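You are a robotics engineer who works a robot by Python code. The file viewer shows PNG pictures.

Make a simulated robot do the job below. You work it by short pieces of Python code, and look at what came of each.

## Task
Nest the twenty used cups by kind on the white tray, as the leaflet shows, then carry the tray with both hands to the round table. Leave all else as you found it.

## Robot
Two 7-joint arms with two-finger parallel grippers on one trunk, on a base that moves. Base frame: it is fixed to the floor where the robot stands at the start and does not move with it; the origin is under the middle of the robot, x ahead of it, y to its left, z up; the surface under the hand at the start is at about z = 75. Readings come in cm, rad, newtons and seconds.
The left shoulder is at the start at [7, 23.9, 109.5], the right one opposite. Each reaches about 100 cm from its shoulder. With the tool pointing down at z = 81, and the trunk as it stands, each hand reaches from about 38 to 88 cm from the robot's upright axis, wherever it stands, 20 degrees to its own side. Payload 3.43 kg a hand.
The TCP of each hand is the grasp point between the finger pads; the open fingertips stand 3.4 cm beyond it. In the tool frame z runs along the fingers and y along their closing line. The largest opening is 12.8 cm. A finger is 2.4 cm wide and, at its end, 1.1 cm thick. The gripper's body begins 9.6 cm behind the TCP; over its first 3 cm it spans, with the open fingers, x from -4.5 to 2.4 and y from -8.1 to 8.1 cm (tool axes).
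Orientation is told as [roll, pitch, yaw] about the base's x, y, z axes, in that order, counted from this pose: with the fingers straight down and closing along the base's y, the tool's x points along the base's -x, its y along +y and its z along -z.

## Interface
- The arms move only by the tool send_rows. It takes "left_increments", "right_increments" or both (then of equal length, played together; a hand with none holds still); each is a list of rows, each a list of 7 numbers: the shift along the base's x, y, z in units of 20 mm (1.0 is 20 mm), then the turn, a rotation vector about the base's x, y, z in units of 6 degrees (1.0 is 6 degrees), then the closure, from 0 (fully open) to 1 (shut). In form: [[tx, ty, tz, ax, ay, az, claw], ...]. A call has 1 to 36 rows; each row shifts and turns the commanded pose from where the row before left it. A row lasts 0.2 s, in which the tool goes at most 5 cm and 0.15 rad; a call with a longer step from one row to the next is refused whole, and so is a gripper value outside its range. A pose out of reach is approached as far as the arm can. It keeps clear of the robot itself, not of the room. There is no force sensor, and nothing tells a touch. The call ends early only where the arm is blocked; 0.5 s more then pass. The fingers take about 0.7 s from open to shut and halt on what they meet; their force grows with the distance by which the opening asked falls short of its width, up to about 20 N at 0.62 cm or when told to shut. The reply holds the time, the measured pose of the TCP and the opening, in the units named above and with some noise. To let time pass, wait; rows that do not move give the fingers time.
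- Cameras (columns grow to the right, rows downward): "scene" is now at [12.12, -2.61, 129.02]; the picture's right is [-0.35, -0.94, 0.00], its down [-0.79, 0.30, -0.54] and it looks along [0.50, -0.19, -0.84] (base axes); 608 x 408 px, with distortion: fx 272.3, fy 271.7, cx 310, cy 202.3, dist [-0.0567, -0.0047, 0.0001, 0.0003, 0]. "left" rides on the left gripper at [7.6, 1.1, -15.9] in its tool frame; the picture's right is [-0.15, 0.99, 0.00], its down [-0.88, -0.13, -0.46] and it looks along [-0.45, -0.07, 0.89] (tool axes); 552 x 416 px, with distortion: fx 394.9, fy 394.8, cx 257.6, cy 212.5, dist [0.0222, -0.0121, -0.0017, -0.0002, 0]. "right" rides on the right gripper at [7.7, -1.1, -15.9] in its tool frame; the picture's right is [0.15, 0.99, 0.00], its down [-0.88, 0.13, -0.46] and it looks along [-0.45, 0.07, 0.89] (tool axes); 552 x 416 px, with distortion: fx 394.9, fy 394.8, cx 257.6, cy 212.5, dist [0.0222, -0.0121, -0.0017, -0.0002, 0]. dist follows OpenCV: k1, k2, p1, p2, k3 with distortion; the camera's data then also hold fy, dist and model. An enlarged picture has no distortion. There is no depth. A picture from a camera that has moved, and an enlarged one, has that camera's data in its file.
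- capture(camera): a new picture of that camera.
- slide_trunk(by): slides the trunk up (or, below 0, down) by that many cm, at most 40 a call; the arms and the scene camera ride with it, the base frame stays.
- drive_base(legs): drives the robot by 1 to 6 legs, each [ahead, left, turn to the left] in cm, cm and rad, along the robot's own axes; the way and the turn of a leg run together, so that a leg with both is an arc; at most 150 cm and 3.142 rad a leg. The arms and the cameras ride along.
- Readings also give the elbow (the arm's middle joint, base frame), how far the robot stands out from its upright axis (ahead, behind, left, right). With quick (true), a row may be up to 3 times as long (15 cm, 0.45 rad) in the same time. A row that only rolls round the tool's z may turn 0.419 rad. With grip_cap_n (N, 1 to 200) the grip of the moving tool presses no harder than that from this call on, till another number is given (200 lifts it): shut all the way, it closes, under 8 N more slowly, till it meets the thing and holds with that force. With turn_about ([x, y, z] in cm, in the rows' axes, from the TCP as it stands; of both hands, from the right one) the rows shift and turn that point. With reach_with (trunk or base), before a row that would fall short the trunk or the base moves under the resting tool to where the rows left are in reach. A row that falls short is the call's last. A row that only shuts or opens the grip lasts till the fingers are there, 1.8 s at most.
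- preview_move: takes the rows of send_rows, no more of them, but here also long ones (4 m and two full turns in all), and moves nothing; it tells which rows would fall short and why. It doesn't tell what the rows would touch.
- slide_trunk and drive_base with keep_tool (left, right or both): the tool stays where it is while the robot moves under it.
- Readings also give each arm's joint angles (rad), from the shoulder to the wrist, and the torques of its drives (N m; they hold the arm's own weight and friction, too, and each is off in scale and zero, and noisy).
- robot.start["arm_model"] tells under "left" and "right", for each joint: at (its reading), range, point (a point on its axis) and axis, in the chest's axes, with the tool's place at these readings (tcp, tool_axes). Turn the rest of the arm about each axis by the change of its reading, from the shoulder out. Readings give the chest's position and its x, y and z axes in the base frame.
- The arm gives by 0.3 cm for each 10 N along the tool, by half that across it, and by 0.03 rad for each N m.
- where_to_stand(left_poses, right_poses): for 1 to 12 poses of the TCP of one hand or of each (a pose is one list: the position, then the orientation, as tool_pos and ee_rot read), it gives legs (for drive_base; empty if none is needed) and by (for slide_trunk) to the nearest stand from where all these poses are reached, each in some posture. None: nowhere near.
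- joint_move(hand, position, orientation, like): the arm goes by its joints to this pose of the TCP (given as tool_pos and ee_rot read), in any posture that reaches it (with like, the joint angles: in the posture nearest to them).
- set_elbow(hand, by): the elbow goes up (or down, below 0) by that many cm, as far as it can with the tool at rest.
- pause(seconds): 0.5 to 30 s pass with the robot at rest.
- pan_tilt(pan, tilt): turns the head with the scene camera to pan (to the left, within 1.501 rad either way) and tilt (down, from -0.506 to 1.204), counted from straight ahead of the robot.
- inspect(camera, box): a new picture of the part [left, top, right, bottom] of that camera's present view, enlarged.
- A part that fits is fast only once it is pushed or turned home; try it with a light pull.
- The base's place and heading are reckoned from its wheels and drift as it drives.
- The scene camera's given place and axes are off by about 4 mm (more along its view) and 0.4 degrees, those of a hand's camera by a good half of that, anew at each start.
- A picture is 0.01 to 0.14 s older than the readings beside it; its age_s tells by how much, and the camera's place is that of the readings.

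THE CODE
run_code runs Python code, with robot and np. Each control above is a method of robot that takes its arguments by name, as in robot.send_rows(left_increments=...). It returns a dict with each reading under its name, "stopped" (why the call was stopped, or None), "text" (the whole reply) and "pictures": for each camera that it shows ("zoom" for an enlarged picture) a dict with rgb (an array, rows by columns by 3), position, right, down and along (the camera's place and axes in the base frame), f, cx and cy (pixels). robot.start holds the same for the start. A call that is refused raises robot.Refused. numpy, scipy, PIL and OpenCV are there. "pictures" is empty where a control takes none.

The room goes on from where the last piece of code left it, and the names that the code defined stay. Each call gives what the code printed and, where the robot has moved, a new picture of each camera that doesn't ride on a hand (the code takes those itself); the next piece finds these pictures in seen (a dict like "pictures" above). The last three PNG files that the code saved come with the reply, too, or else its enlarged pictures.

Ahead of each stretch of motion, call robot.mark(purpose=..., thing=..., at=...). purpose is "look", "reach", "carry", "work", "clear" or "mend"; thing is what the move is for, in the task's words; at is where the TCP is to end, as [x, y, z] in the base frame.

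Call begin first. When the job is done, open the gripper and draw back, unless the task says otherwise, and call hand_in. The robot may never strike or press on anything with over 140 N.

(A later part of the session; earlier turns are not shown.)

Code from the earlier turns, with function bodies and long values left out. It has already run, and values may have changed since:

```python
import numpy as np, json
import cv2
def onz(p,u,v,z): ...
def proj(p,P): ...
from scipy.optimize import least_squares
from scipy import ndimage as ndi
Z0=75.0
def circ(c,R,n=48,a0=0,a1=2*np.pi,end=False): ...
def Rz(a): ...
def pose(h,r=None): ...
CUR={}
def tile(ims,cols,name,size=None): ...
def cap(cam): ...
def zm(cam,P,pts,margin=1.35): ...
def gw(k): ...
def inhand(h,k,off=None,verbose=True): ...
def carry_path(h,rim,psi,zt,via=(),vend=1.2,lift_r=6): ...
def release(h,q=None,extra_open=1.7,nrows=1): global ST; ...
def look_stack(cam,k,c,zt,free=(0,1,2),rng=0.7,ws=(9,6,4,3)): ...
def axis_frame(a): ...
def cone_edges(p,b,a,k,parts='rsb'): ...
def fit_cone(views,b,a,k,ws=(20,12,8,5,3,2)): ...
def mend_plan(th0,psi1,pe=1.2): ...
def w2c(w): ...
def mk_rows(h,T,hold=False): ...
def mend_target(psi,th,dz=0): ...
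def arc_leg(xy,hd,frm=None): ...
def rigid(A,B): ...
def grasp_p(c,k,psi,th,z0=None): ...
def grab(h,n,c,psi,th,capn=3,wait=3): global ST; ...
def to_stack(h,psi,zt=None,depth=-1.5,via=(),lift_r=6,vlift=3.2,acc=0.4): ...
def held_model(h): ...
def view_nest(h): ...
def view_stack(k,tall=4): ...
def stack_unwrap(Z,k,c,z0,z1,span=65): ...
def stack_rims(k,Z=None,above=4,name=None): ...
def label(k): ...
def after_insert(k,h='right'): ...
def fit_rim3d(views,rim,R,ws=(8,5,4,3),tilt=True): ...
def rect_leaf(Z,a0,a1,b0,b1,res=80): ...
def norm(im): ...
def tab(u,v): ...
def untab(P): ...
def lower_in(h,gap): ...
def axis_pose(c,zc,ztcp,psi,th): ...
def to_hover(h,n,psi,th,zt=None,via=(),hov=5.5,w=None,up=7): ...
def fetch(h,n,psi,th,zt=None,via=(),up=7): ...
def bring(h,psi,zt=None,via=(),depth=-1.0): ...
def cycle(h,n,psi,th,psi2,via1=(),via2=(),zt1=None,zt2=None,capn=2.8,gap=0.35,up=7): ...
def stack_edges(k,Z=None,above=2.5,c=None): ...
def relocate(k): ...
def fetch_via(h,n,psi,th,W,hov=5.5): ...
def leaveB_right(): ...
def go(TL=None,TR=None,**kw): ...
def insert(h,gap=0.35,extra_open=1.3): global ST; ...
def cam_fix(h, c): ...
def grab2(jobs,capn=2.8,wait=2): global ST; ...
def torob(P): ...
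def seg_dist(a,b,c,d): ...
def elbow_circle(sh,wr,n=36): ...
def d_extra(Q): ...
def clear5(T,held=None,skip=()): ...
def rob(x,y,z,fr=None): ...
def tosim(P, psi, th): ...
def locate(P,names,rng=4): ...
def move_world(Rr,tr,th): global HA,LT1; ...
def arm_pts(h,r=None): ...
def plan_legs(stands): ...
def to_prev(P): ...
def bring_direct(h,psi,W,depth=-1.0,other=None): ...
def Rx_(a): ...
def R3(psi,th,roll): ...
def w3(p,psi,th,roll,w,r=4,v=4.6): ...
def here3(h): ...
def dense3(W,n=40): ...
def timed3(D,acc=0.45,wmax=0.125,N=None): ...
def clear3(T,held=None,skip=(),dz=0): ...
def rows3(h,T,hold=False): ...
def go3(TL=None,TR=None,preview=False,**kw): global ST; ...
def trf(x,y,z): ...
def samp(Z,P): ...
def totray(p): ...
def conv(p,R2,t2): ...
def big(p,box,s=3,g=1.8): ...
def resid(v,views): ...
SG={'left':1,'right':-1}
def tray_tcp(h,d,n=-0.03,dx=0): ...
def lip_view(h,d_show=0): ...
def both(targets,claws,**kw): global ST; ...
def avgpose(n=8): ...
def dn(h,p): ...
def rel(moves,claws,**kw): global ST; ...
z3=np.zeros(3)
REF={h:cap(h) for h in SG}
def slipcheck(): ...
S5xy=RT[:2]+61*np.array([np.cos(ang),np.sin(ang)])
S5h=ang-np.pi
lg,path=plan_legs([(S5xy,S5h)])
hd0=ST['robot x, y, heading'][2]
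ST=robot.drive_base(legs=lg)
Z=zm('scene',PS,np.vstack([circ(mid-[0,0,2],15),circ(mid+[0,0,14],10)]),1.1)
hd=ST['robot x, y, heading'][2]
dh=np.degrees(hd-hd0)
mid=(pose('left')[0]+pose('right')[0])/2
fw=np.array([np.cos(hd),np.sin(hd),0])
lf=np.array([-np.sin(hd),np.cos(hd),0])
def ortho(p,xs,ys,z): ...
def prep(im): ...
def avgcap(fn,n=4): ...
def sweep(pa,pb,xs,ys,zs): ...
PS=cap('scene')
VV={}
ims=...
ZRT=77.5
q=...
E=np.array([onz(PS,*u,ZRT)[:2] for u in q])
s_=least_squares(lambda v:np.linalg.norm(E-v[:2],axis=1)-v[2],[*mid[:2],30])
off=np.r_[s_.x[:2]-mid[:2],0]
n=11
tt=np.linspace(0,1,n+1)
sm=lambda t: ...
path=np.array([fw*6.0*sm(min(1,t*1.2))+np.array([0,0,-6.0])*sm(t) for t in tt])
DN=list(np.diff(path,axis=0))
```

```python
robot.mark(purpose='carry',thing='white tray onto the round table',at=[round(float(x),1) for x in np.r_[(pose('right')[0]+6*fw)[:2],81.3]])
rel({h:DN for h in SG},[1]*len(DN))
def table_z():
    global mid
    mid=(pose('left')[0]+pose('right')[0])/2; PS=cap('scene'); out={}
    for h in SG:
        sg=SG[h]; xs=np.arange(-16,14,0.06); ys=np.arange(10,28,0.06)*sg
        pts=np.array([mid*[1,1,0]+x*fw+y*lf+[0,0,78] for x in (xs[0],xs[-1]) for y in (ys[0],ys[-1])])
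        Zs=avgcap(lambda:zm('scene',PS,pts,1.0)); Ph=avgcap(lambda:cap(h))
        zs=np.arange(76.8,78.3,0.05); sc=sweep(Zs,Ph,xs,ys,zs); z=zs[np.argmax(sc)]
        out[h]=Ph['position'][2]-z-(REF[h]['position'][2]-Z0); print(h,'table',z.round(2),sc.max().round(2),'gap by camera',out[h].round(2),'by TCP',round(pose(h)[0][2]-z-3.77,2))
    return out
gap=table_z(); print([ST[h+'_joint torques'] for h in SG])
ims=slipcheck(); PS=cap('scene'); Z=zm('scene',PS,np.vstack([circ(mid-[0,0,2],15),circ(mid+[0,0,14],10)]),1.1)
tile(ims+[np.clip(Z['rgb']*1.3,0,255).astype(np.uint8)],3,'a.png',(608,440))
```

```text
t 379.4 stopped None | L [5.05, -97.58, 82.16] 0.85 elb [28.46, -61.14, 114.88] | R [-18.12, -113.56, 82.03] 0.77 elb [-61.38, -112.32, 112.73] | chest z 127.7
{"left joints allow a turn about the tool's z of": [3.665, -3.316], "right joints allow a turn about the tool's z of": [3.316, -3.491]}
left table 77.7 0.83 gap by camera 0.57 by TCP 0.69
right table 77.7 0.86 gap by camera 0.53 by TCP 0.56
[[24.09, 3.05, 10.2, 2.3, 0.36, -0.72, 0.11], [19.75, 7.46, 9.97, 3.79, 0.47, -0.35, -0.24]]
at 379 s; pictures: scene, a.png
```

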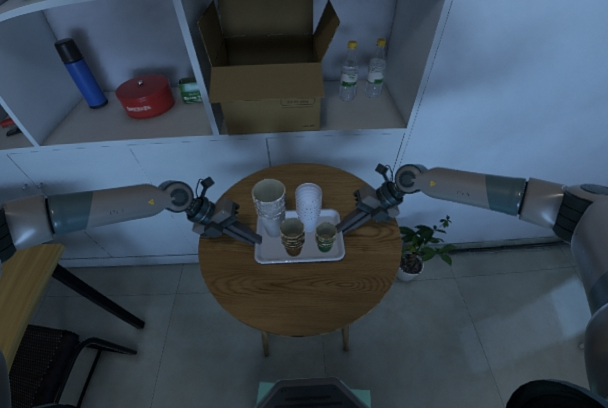

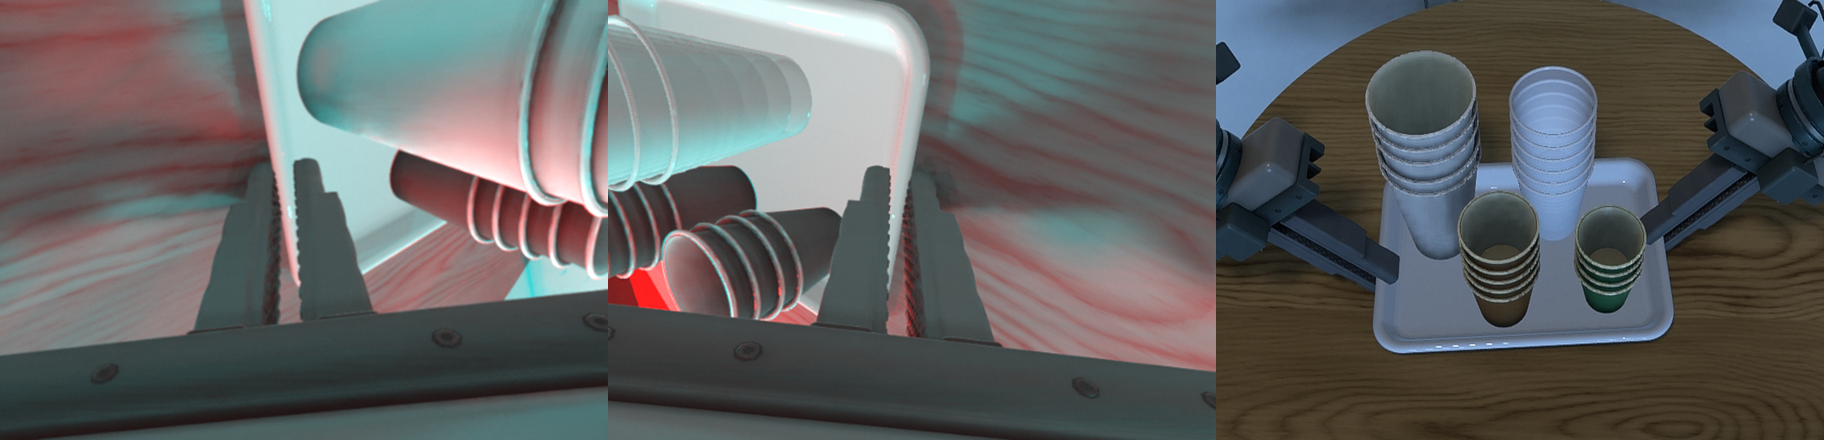

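```python
tq0={h:np.array(ST[h+'_joint torques']) for h in SG}
dw=[np.array([0,0,-a]) for a in (0.25,0.25,0.15,0.07)]
rel({h:dw for h in SG},[1]*len(dw))
for h in SG: print(h,(np.array(ST[h+'_joint torques'])-tq0[h]).round(2))
gap=table_z()
ims=slipcheck(); PS=cap('scene'); Z=zm('scene',PS,np.vstack([circ(mid-[0,0,2],15),circ(mid+[0,0,14],10)]),1.1)
tile([np.clip(cap(h)['rgb']*1.5,0,255).astype(np.uint8) for h in SG]+[np.clip(Z['rgb']*1.3,0,255).astype(np.uint8)],3,'a.png',(608,440))
```

```text
t 380.4 stopped None | L [4.89, -97.49, 81.77] 0.85 elb [28.18, -61.25, 114.43] | R [-18.08, -113.61, 81.7] 0.77 elb [-61.33, -112.26, 112.12] | chest z 127.66
{"left joints allow a turn about the tool's z of": [3.491, -3.316], "right joints allow a turn about the tool's z of": [3.316, -3.491]}
left [-2.71 -0.39 -2.12 -1.19 -0.24  0.42 -0.02]
right [-3.33 -0.47 -2.27 -2.   -0.86  0.31 -0.1 ]
left table 77.8 0.85 gap by camera 0.03 by TCP 0.2
right table 77.65 0.88 gap by camera 0.18 by TCP 0.28
at 380 s; pictures: scene, a.png
```

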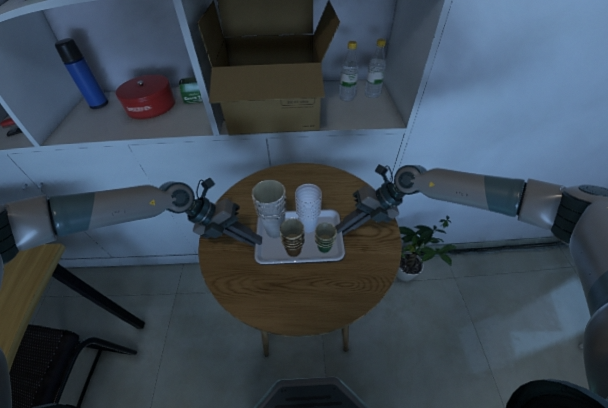

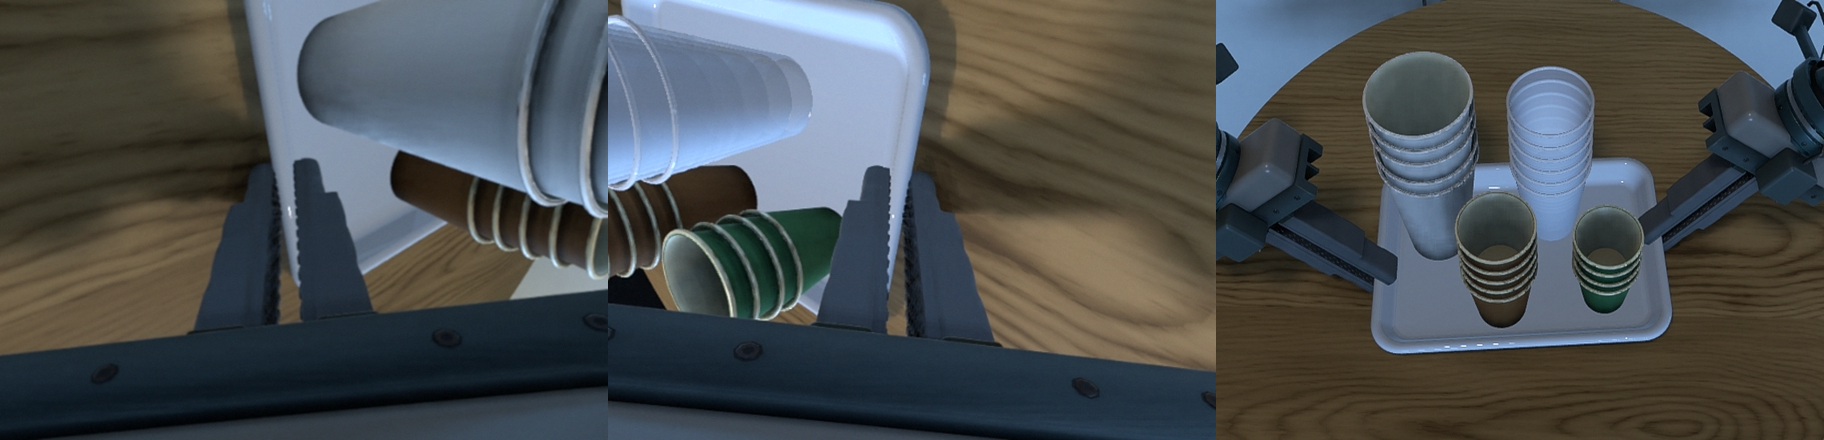

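```python
U={h:pose(h)[1][:,2] for h in SG}
steps=[0.3,0.7,1.3,2.2,3.0,3.2,2.8,1.8,0.7]; ws=[1.4,1.4,1.4,1.4,3,6,9.5,12.82,12.82]
mv={h:[np.array([0,0,0.12]),z3]+[-U[h]*a+SG[h]*lf*a*(0.2 if i>2 else 0) for i,a in enumerate(steps)] for h in SG}
robot.mark(purpose='clear',thing='white tray',at=[round(float(x),1) for x in pose('right')[0]+np.sum(mv['right'],0)])
rel(mv,[1,w2c(1.4)]+[w2c(w) for w in ws])
PS=cap('scene'); Z=zm('scene',PS,np.vstack([circ(mid-[0,0,2],15),circ(mid+[0,0,14],8)]),1.0)
tile([np.clip(Z['rgb']*1.5,0,255).astype(np.uint8)],1,'a.png',(1216,820))
tile([np.clip(cap(h)['rgb']*1.4,0,255).astype(np.uint8) for h in SG],2,'b.png',(690,520))
```

```text
t 383.3 stopped None | L [16.05, -91.26, 93.99] 12.79 elb [31.38, -51.31, 121.88] | R [-29.19, -119.73, 94.16] 12.8 elb [-71.48, -111.09, 119.68] | chest z 127.43
{"left joints allow a turn about the tool's z of": [3.491, -2.967], "right joints allow a turn about the tool's z of": [3.142, -3.491]}
at 383 s; pictures: scene, a.png, b.png
```

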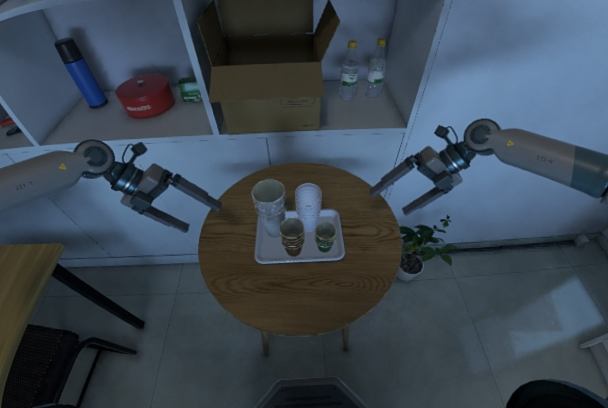

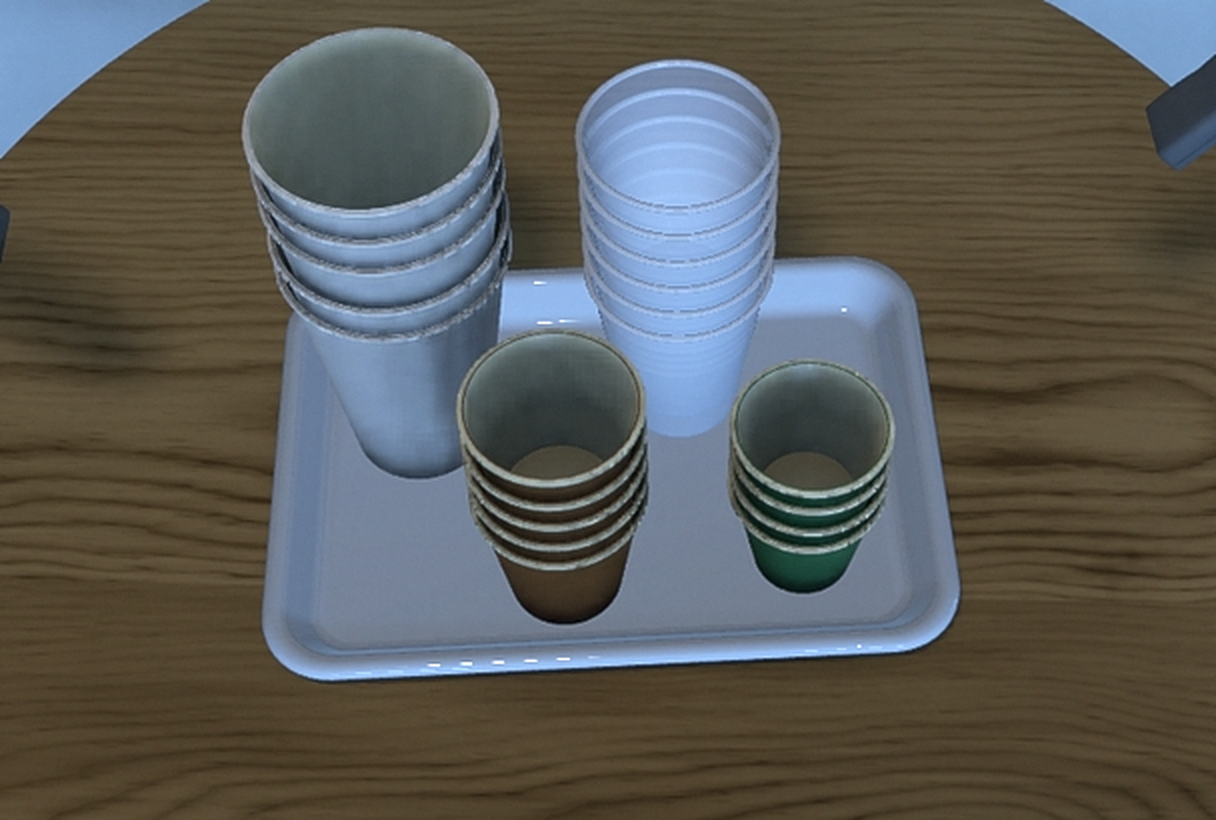

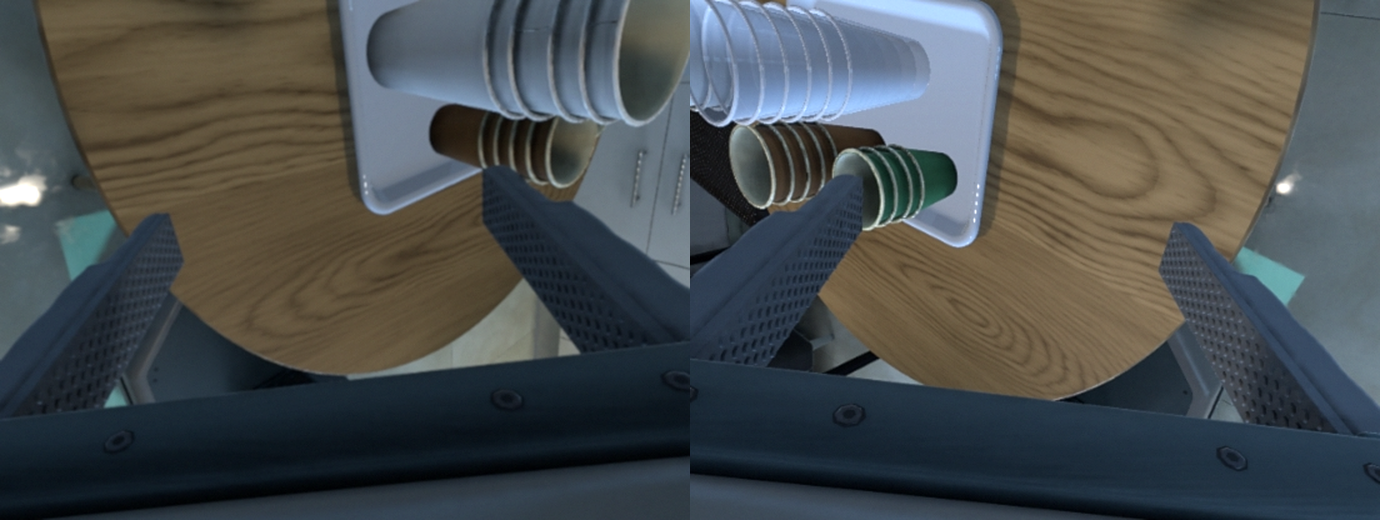

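Request:
hand_in()

```text
Handed in.
```

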